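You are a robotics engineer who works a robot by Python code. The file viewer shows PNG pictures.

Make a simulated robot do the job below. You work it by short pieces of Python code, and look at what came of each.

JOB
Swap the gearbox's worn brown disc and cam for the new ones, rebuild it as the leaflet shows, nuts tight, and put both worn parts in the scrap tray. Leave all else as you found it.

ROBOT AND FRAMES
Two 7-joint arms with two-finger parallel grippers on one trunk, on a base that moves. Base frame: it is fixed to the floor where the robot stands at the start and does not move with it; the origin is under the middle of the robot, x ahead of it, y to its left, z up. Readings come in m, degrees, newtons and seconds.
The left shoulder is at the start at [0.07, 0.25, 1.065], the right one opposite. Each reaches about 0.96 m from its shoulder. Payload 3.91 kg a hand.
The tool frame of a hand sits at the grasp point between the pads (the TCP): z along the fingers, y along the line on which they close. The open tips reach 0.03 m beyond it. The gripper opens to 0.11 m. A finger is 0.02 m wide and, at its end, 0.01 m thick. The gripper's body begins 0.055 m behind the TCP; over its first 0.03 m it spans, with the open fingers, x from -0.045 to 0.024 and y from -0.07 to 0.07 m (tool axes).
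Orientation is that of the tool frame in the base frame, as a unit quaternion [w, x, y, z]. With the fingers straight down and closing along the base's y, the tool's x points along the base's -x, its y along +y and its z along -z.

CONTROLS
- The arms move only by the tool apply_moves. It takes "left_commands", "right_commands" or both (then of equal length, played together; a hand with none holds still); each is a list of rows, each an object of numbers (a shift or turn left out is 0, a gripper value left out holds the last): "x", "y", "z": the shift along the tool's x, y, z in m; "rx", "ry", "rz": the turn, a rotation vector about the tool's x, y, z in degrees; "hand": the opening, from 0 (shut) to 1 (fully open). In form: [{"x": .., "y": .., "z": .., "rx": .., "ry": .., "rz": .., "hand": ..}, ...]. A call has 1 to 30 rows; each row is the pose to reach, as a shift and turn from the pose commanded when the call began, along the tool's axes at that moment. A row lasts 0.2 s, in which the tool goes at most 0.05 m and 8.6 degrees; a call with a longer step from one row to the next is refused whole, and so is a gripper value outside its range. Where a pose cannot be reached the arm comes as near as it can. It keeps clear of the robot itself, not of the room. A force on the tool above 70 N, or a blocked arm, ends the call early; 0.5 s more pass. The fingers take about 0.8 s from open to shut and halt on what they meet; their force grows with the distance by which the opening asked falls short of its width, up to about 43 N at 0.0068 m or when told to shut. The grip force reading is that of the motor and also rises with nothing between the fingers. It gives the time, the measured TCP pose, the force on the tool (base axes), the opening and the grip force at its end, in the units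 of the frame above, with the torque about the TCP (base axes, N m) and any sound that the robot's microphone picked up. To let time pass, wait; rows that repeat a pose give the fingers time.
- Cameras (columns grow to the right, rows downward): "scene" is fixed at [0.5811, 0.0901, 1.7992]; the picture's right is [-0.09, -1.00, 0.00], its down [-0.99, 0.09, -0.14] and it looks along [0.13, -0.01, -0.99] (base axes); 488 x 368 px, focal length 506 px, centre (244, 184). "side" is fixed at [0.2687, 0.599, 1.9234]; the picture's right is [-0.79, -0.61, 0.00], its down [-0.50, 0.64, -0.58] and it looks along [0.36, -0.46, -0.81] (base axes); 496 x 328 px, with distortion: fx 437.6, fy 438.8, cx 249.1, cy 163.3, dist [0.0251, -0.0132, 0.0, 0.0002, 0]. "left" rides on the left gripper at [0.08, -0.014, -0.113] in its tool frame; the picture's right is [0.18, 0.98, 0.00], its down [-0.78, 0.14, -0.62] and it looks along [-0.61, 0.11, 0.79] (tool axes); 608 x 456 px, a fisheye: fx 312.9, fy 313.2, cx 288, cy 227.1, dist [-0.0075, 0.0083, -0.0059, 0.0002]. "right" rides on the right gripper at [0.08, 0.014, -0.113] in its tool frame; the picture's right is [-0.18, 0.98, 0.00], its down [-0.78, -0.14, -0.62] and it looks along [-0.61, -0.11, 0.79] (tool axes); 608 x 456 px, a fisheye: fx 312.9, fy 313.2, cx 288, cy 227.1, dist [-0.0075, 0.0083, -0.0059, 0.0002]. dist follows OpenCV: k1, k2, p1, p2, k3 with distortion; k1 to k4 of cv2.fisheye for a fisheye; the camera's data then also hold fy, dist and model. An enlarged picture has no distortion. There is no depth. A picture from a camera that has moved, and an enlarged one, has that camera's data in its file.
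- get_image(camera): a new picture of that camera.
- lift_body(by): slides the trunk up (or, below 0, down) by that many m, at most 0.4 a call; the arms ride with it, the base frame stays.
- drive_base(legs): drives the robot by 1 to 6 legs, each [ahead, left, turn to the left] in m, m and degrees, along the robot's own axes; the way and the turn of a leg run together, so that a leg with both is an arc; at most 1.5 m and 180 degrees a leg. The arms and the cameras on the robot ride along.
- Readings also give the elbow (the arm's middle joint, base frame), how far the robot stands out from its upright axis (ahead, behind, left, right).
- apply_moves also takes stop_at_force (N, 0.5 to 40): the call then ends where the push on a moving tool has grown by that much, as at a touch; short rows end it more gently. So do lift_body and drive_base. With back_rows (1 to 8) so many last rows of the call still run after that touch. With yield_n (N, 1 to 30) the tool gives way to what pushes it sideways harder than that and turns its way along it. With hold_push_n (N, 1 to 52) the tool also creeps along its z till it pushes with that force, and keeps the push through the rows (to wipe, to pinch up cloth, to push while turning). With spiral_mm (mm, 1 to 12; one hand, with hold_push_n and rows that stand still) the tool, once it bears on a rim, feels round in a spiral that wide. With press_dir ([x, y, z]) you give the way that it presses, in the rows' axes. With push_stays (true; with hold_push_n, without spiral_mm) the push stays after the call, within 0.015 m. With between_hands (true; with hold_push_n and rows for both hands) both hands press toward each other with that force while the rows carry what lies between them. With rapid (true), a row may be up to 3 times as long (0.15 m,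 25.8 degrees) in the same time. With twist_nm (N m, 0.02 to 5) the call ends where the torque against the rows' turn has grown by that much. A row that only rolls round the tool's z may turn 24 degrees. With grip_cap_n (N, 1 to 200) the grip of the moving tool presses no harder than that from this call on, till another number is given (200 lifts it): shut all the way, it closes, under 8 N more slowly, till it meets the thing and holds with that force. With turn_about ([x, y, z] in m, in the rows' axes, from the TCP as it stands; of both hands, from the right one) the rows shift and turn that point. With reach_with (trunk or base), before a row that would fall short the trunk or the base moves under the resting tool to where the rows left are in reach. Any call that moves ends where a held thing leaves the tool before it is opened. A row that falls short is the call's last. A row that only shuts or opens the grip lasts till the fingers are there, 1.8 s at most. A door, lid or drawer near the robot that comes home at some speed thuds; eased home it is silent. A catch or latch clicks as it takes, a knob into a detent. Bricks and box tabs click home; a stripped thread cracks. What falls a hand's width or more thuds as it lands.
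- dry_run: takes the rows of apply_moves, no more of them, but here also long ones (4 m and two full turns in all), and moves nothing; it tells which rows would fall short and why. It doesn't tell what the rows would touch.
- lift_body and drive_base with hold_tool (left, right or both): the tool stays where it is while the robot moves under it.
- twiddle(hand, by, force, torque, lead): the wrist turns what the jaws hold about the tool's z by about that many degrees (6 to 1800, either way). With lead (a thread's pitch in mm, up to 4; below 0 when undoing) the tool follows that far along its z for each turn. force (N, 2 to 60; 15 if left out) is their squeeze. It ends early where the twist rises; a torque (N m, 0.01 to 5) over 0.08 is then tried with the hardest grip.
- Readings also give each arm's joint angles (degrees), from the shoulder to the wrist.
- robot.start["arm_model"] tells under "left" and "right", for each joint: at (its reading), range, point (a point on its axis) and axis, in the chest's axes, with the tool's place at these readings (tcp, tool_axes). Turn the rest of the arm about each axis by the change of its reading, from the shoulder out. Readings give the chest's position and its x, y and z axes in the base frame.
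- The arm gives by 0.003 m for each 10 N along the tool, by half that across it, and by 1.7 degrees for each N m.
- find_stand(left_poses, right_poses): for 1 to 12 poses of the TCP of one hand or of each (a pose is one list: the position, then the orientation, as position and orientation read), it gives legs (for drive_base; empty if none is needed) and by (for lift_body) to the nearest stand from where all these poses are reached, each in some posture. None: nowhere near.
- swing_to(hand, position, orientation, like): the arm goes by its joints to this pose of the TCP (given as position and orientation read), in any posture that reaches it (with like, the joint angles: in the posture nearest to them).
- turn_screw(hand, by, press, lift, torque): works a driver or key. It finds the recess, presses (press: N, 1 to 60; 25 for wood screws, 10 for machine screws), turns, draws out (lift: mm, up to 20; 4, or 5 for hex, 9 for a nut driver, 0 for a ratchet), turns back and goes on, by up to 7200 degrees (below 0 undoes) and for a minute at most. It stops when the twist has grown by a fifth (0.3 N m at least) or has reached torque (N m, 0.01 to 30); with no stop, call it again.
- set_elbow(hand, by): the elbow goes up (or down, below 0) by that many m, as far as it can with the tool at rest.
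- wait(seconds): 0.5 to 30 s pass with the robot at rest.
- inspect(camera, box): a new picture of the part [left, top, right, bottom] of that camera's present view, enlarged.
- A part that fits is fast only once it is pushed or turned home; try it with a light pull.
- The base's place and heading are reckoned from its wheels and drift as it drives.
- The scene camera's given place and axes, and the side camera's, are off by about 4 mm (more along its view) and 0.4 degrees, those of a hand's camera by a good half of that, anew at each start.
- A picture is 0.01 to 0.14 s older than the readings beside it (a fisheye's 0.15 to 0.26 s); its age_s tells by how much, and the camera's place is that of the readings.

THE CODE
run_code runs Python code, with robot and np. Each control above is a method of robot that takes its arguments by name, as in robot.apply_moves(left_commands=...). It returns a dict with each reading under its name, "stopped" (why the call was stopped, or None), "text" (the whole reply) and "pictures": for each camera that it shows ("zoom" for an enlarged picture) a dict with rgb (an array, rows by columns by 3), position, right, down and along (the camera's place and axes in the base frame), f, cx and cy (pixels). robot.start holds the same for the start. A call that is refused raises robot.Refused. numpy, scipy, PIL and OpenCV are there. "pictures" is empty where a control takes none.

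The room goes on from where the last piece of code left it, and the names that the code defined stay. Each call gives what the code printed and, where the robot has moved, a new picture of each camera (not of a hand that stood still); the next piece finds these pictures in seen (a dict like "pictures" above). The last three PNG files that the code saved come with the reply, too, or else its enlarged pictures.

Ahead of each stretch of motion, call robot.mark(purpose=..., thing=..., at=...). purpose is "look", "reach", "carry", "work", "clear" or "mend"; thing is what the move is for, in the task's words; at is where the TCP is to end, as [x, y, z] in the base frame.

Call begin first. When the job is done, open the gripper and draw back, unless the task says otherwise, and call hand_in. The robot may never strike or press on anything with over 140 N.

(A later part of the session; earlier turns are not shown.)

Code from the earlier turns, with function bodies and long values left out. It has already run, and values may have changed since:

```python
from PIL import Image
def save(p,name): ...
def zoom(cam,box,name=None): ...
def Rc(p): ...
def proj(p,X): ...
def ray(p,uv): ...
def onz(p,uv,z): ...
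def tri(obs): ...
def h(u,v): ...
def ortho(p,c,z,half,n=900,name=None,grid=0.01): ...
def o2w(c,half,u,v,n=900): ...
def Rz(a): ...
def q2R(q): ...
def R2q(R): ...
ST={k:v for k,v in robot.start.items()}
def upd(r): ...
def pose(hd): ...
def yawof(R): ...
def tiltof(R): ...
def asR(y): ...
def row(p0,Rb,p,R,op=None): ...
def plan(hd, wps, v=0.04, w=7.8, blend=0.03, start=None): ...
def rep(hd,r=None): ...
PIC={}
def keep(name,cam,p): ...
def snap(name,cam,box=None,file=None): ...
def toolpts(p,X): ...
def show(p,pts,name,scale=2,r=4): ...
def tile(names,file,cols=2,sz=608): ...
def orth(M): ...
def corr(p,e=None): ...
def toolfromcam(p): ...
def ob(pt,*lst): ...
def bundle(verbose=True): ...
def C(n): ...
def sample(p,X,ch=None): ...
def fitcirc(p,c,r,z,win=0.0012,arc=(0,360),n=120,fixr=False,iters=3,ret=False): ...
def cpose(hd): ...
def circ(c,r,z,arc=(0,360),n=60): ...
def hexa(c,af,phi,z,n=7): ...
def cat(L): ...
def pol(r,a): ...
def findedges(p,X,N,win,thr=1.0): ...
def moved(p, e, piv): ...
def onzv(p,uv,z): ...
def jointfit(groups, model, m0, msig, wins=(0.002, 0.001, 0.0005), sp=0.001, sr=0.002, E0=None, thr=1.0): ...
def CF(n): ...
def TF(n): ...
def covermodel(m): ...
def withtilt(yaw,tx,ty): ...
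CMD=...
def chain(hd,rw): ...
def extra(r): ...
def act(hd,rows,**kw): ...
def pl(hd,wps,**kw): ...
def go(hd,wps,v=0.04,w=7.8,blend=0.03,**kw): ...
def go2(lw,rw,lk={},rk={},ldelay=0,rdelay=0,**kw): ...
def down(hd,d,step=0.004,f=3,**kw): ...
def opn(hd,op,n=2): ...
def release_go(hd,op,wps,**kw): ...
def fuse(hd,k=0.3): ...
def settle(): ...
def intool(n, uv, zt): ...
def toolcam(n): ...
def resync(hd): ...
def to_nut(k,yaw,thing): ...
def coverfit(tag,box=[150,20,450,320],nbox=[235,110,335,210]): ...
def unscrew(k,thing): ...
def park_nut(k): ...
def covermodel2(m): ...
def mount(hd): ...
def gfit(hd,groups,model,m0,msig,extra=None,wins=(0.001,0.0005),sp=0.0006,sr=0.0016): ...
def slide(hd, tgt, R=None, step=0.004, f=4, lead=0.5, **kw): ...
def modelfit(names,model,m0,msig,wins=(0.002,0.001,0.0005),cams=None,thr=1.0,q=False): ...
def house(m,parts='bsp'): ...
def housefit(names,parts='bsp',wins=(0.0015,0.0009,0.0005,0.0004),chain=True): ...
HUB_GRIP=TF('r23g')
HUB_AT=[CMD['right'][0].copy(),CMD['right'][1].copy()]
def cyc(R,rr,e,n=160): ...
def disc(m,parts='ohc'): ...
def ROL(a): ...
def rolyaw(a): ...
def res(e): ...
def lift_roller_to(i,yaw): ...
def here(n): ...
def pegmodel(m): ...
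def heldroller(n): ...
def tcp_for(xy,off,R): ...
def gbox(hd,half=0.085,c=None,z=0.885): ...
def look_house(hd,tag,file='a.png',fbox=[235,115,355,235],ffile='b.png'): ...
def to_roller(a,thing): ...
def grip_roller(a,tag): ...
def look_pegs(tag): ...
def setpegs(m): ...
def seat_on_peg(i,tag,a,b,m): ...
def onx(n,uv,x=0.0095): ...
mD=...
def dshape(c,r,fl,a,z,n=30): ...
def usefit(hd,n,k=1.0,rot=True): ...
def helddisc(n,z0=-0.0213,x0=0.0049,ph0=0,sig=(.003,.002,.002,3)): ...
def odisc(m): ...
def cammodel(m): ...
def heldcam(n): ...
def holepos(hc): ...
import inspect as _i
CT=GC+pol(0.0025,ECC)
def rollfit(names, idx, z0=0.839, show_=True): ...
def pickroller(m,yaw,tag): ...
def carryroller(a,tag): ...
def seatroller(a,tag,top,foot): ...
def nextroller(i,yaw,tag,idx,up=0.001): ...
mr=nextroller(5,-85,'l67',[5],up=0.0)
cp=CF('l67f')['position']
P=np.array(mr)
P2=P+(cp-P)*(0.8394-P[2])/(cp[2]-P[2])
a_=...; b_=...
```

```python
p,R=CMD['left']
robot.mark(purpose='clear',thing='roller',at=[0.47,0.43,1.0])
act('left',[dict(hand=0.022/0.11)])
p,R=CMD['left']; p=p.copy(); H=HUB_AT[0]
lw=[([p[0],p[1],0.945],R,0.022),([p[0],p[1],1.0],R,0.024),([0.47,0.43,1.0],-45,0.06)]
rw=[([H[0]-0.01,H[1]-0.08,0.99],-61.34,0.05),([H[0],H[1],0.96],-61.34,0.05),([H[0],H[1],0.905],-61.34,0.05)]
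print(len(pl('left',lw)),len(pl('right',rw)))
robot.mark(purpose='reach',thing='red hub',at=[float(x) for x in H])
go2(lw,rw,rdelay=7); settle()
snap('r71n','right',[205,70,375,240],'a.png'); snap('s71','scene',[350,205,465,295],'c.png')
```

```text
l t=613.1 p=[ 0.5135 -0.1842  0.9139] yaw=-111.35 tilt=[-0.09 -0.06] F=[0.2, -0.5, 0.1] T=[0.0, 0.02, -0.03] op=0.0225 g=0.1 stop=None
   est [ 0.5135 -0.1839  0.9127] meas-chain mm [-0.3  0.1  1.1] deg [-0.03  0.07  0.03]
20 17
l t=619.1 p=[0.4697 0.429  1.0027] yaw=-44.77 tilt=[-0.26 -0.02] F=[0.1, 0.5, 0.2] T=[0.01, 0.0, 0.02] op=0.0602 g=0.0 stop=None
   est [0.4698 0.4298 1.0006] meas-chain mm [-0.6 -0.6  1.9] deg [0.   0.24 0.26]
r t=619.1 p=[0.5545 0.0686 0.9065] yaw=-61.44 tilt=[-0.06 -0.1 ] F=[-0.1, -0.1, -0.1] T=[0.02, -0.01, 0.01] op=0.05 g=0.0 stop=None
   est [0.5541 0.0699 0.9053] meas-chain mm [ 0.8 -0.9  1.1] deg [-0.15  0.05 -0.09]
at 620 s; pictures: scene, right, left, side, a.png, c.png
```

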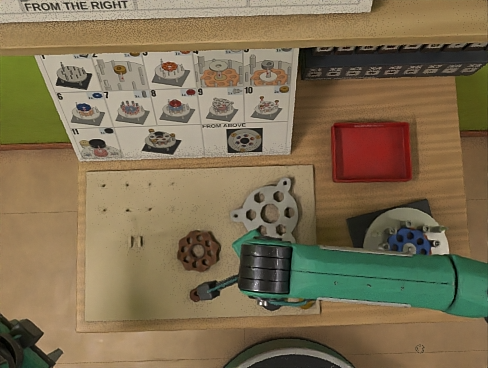

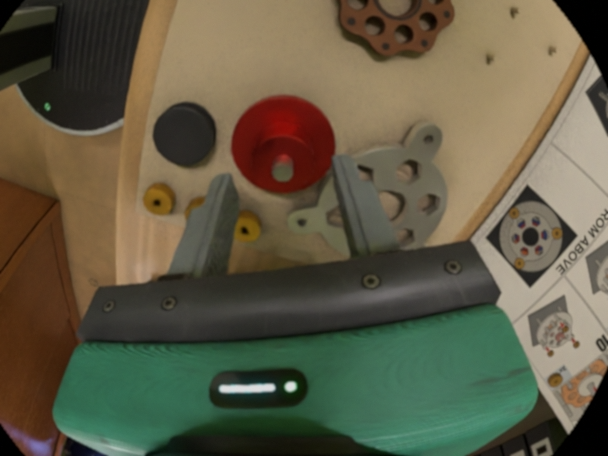

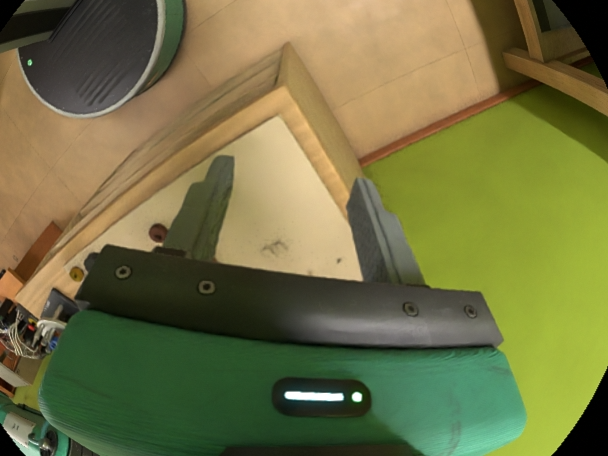

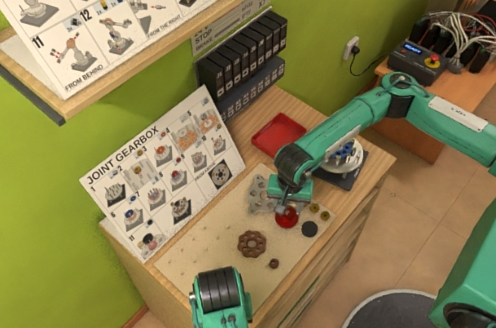

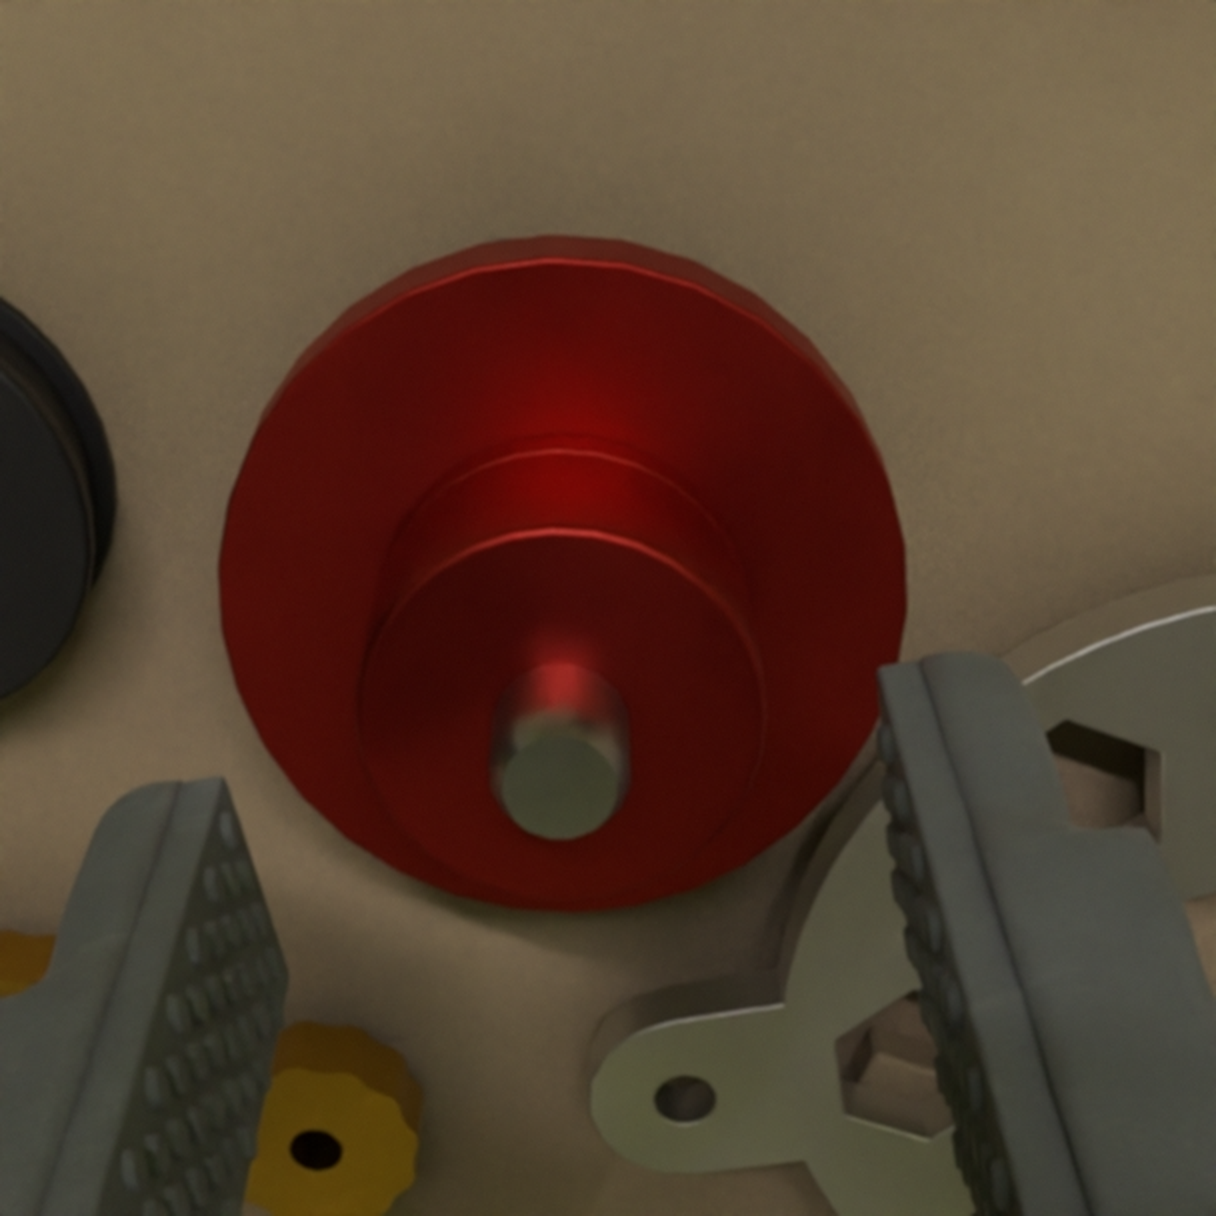

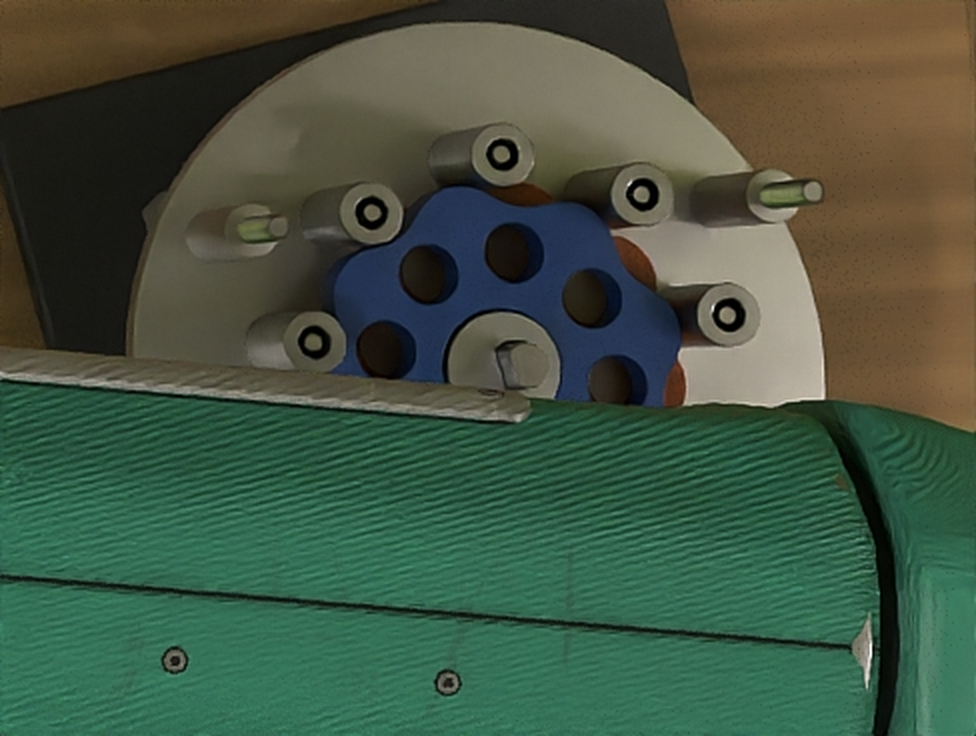

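```python
def hubm(m,sh,arcs=None):
    c=m[:2]; Rf,dzb,Rb,dzs,rs=sh
    return cat([circ(c,Rf,m[2],n=90),circ(c,Rb,m[2]+dzb,n=60),circ(c,rs,m[2]+dzs,n=30)])
sh0=np.array([0.0325,0.0218,0.0175,0.033,0.0047])
here('r71n')
mm=modelfit(['r71n'],lambda m:hubm(m[:3],m[3:]),np.r_[HUB_AT[0][:2],0.8363,sh0],[.002,.002,.002,.0002,.0005,.0005,.0005,.0003],wins=(0.002,0.001,0.0005,0.0003),thr=0.4)
show(CF('r71n'),hubm(mm[:3],mm[3:])[0],'a.png',r=1)
shh=mm[3:]
def heldhub(n,f=None):
    t=toolcam(n)
    m=modelfit(None,lambda m:hubm(m,shh),[0,0,-0.0356],[.002,.002,.002],wins=(0.0015,0.0008,0.0004,0.0003),cams=[t],thr=0.4,q=True)
    print(n,'hub in tool mm',np.round(m*1e3,2))
    if f: show(t,hubm(m,shh)[0],f,r=1)
    return m
for n in ['r23n','r24n','r25n','r26n']: heldhub(n,'b.png' if n=='r24n' else None)
print(CMD['right'][0], TF('r24g')[0], yawof(TF('r24g')[1]), TF('r23g')[0], yawof(TF('r23g')[1]))
```

```text
fit [0.5532 0.07   0.8364 0.0324 0.0222 0.0174 0.0328 0.0048] n 179 inl 152
r23n hub in tool mm [  0.31   0.03 -35.01]
r24n hub in tool mm [  0.87  -0.12 -35.91]
r25n hub in tool mm [  0.85  -0.12 -35.8 ]
r26n hub in tool mm [  0.86   0.02 -35.86]
[0.5541 0.0699 0.9053] [ 0.556  -0.2004  0.9611] -61.34632414310538 [ 0.5562 -0.2003  0.9257] -61.37117997235549
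at 620 s; pictures: a.png, b.png
```

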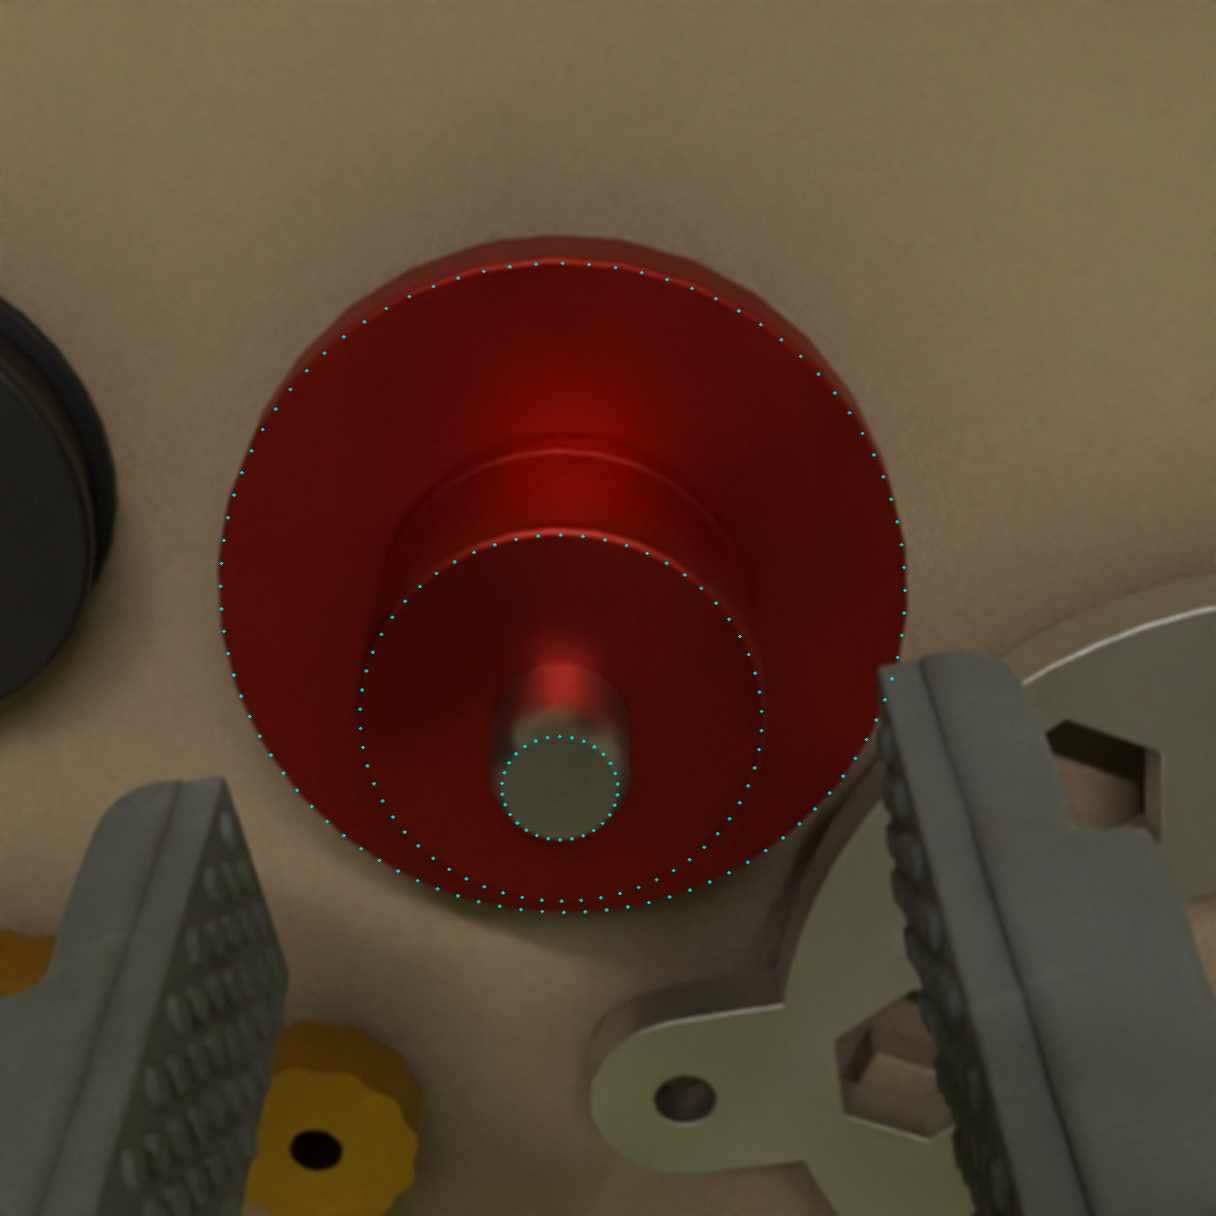

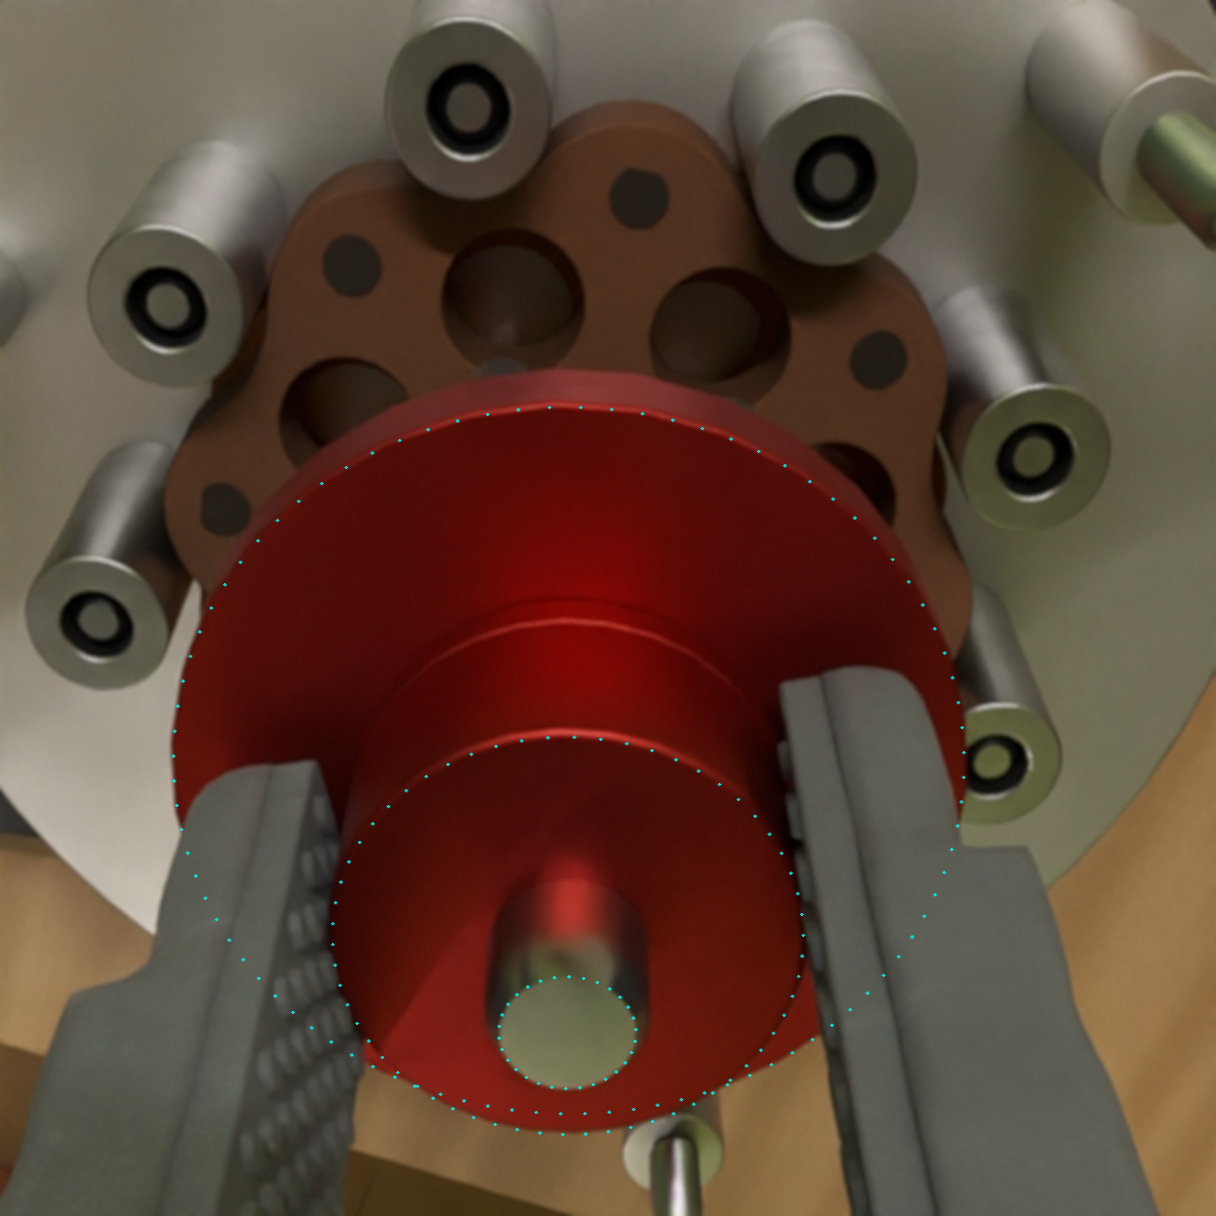

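```python
t=tcp_for(mm[:2],[0.0006,0,0],asR(-61.34))
slide('right',[t[0],t[1],mm[2]+0.0358],R=-61.34,step=0.008,f=None,lead=0.5)
act('right',[dict(hand=0.0)],grip_cap_n=25); settle()
snap('r72n','right',[205,90,375,260]); hh=heldhub('r72n','a.png')
def blend(n1,n2,f):
    A=np.asarray(PIC[n1]['rgb']).astype(float).sum(2); B=np.asarray(PIC[n2]['rgb']).astype(float).sum(2)
    A=A/np.percentile(A,98)*255; B=B/np.percentile(B,98)*255
    im=Image.fromarray(np.clip(np.dstack([A,B,B]),0,255).astype(np.uint8)); im.resize((im.width*2,im.height*2),Image.LANCZOS).save(f)
blend('r72n','r25n','b.png')
```

```text
r t=621.0 p=[0.5515 0.0695 0.8714] yaw=-61.44 tilt=[-0.12 -0.2 ] F=[0.0, -1.1, -0.2] T=[0.06, -0.03, 0.0] op=0.05 g=0.0 stop=None
   est [0.5528 0.0704 0.872 ] meas-chain mm [-0.6 -0.2 -0.8] deg [-0.17  0.11 -0.1 ]
r t=621.9 p=[0.551  0.0694 0.8713] yaw=-61.44 tilt=[-0.26  0.02] F=[0.6, 1.1, 0.2] T=[0.05, -0.01, 0.01] op=0.0353 g=24.6 stop=None
   est [0.5525 0.0703 0.872 ] meas-chain mm [-0.8 -0.6 -0. ] deg [ 0.05  0.14 -0.12]
r72n hub in tool mm [  0.4   -0.01 -34.62]
at 622 s; pictures: scene, right, side, a.png, b.png
```

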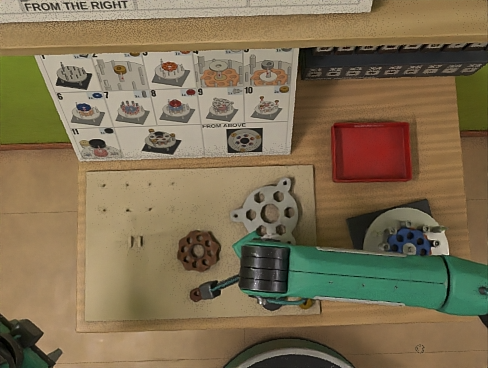

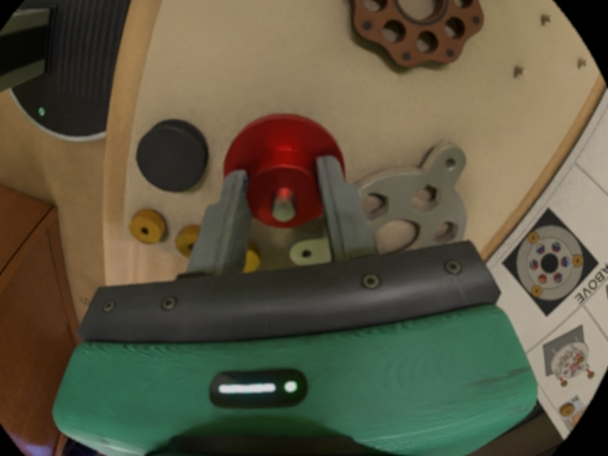

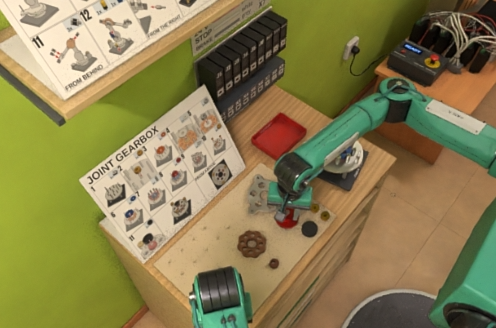

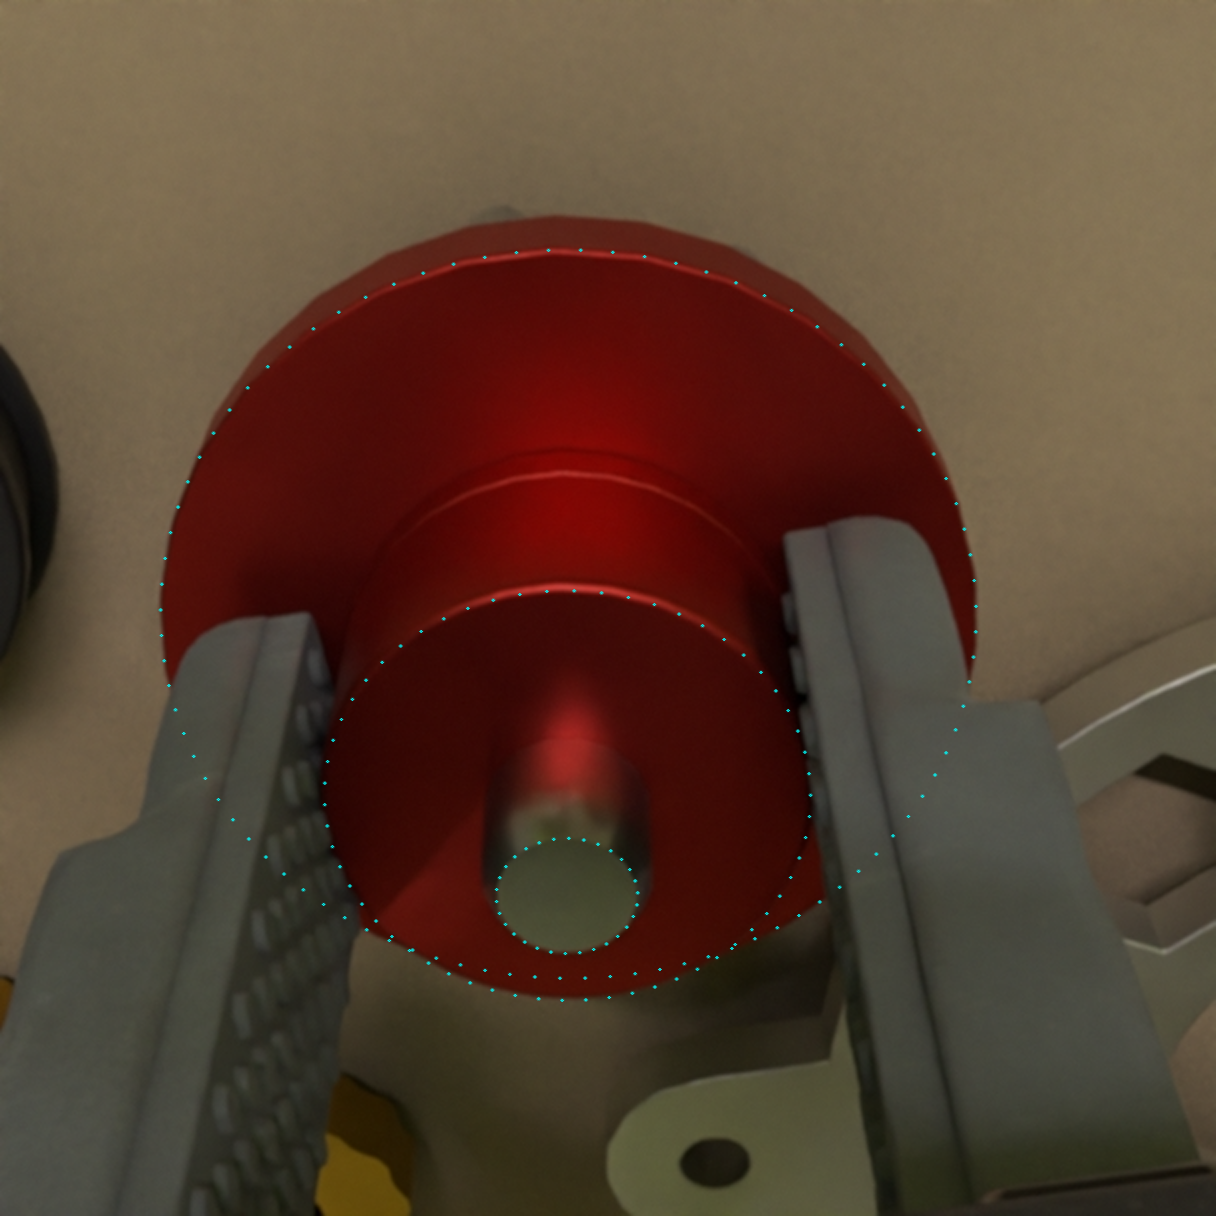

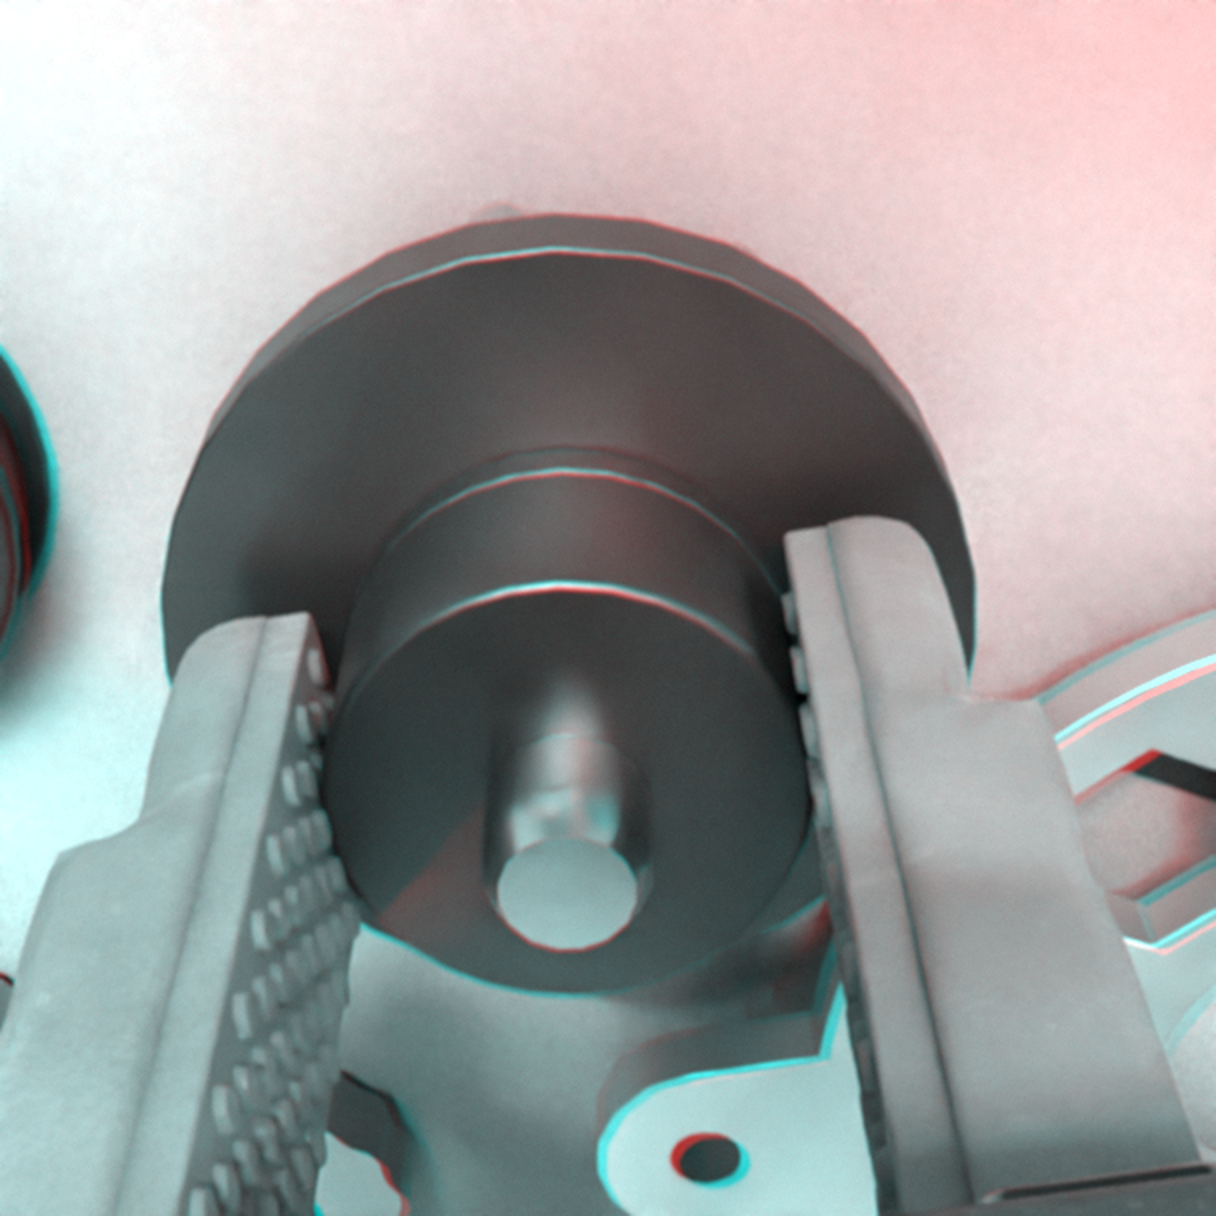

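```python
HT=np.array([0.5558,-0.2003]); HY=-61.3
robot.mark(purpose='carry',thing='red hub',at=[0.5558,-0.2003,0.9252])
p,R=CMD['right']; p=p.copy()
wp=[([p[0],p[1],0.92],R,None),([p[0],p[1]-0.05,1.003],HY,None),([HT[0],HT[1],1.01],HY,None),([HT[0],HT[1],0.975],HY,None),([HT[0],HT[1],0.9525],HY,None)]
go('right',wp,blend=0.02); settle()
look_house('right','r73',fbox=[205,70,375,240]); heldhub('r73f')
```

```text
r t=625.5 p=[ 0.556  -0.2017  0.952 ] yaw=-61.34 tilt=[0.12 0.2 ] F=[-0.4, -0.2, -1.7] T=[-0.01, 0.01, 0.03] op=0.0347 g=23.8 stop=None
   est [ 0.5559 -0.2005  0.9524] meas-chain mm [ 0.5 -0.8 -0.4] deg [ 0.11 -0.13 -0.13]
r73g fit [ 0.5568 -0.2017  0.9521] -61.39 [0.01 0.02] | cam-fit [-0.31  0.89 -0.15] [ 0.   -0.09 -0.11] | read-fit [-0.8  -0.39 -0.37] n [320, 119, 178]
r73f hub in tool mm [  0.39  -0.02 -34.7 ]
at 626 s; pictures: scene, right, side, b.png, a.png
```

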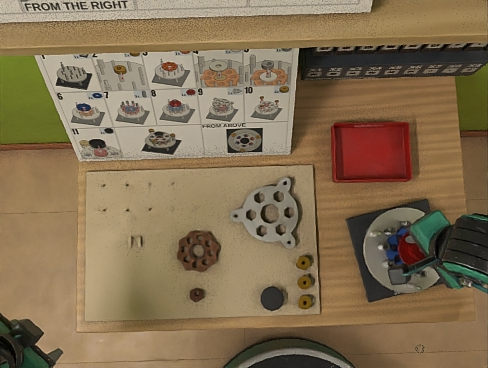

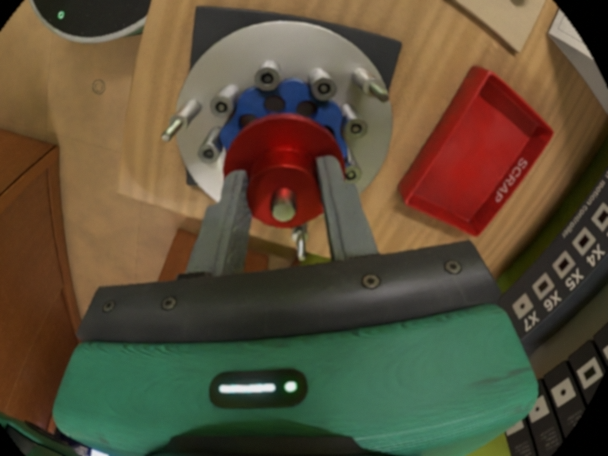

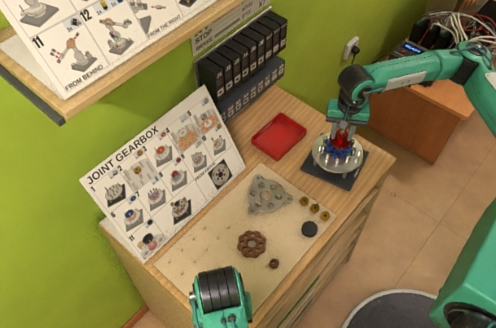

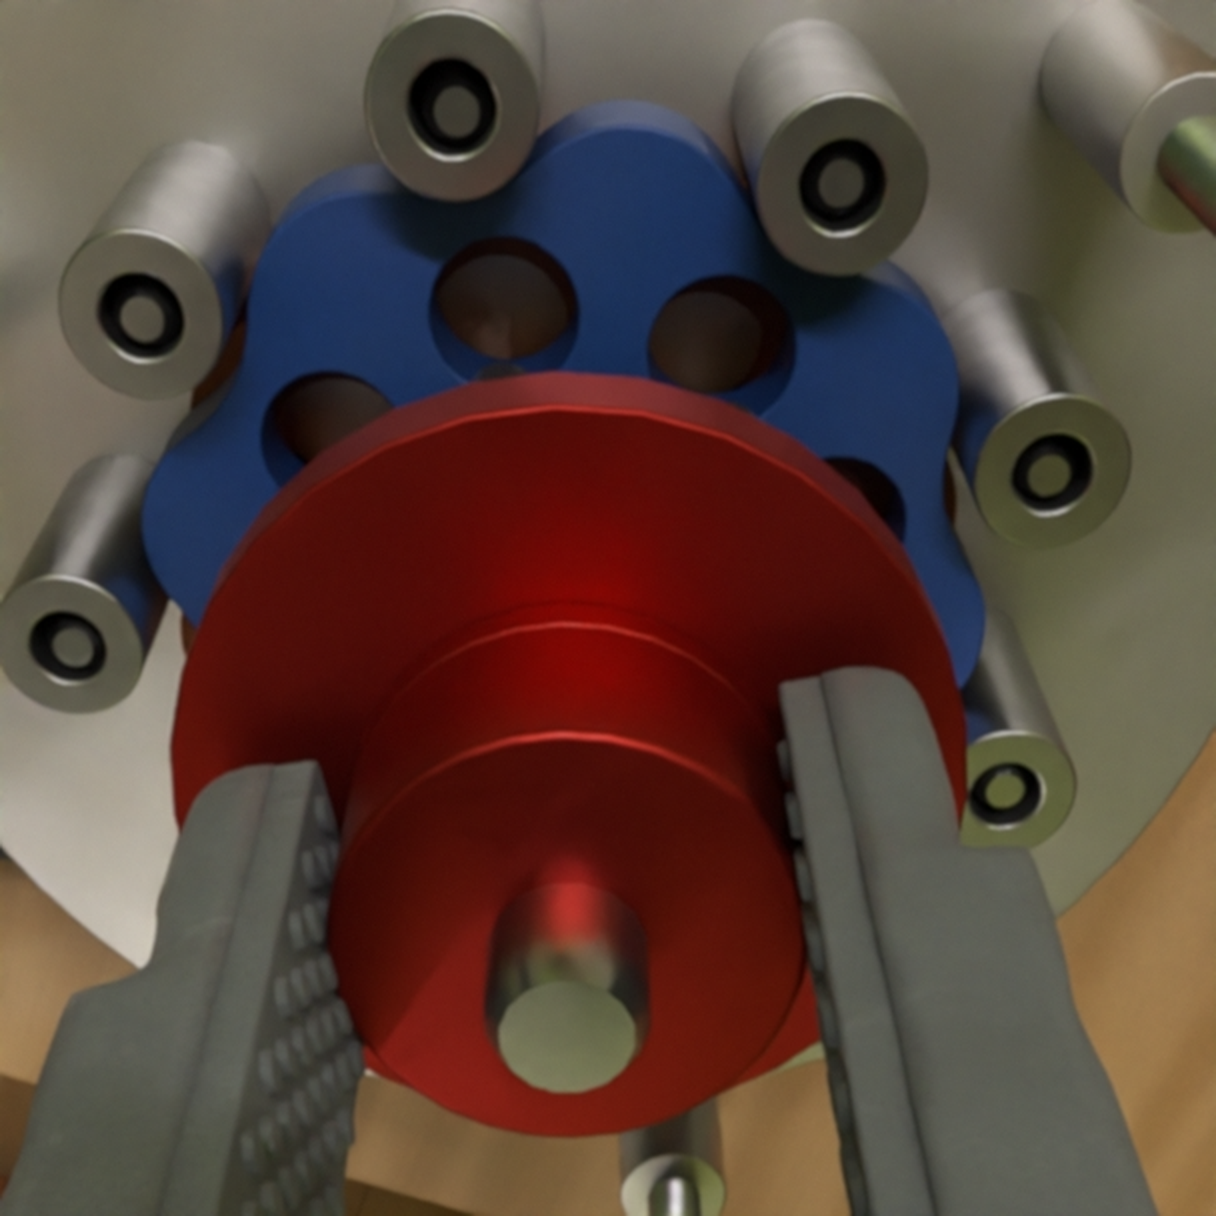

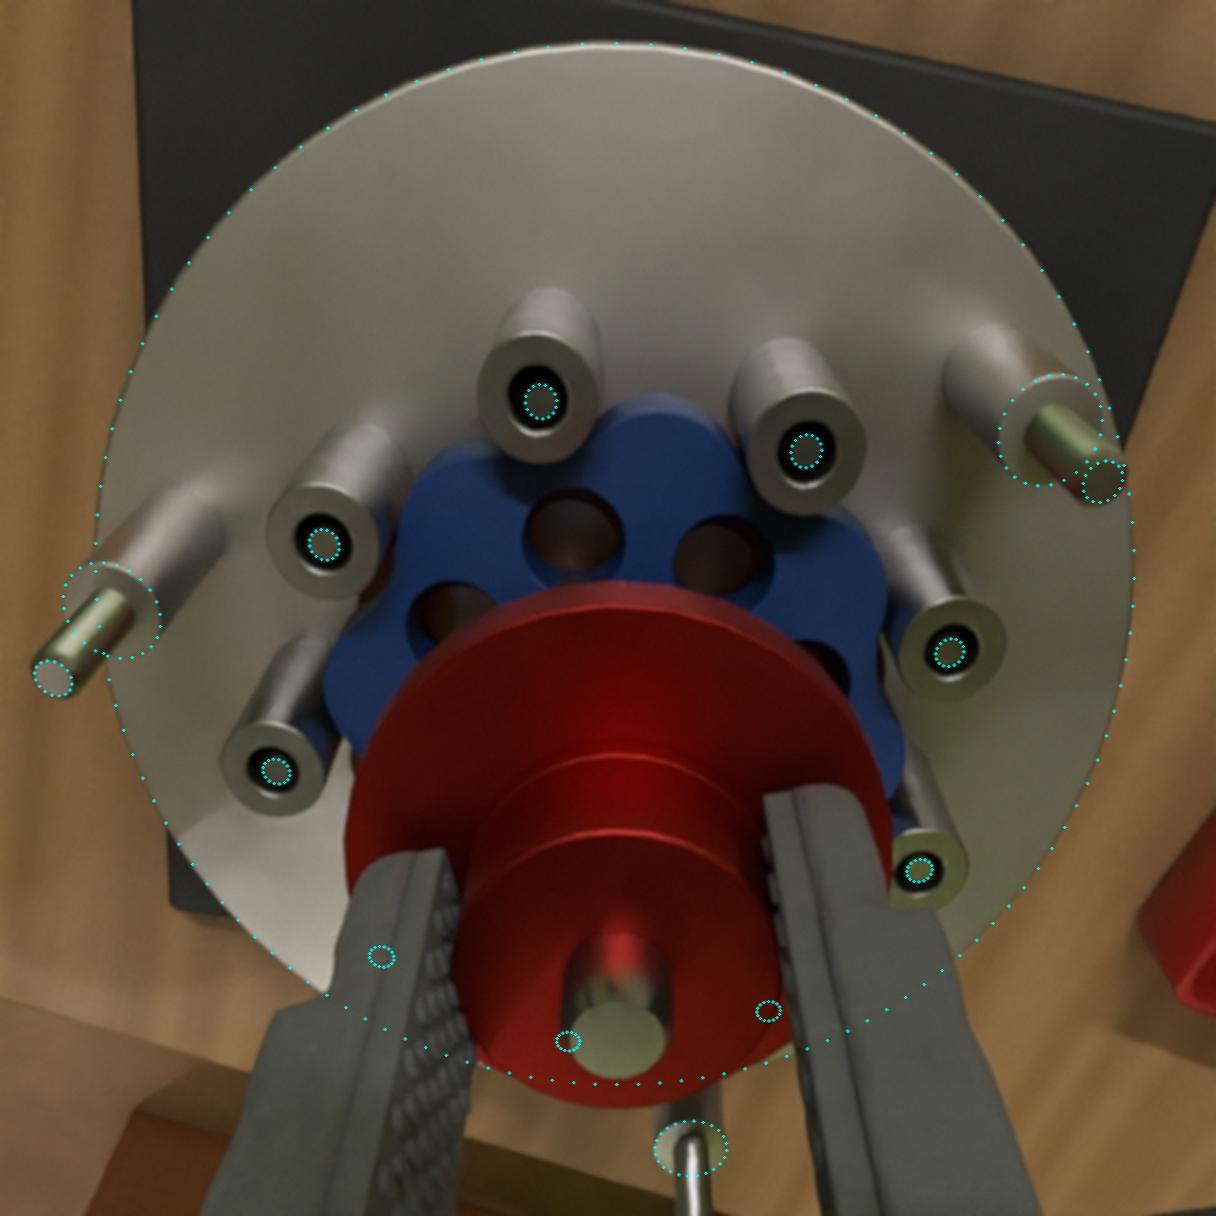

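```python
usefit('right','r73g')
slide('right',[0.5560,-0.2004,0.9238],R=HY,step=0.002,f=4,lead=0.15); settle(); rep('right')
look_house('right','r74',fbox=[205,90,375,260]); heldhub('r74f'); blend('r74f','r23n','c.png')
```

```text
r t=629.4 p=[ 0.5566 -0.2004  0.9251] yaw=-60.93 tilt=[0.06 0.1 ] F=[1.5, -0.2, 0.5] T=[0.01, 0.04, 0.03] op=0.0347 g=24.5 stop=None
   est [ 0.5559 -0.2003  0.9243] meas-chain mm [-0.2  0.4  1.6] deg [ 0.08 -0.03  0.33]
r t=629.9 p=[ 0.5566 -0.2004  0.9251] yaw=-60.93 tilt=[0.06 0.1 ] F=[0.1, 0.9, -0.6] T=[0.07, -0.02, 0.0] op=0.0347 g=24.1 stop=None
r74g fit [ 0.5555 -0.2001  0.925 ] -60.92 [-0.    0.04] | cam-fit [-0.54  0.56  0.73] [ 0.02  0.02 -0.1 ] | read-fit [ 1.06 -0.32  0.12] n [307, 128, 137]
r74f hub in tool mm [  0.38   0.02 -34.63]
at 630 s; pictures: scene, right, side, b.png, a.png, c.png
```

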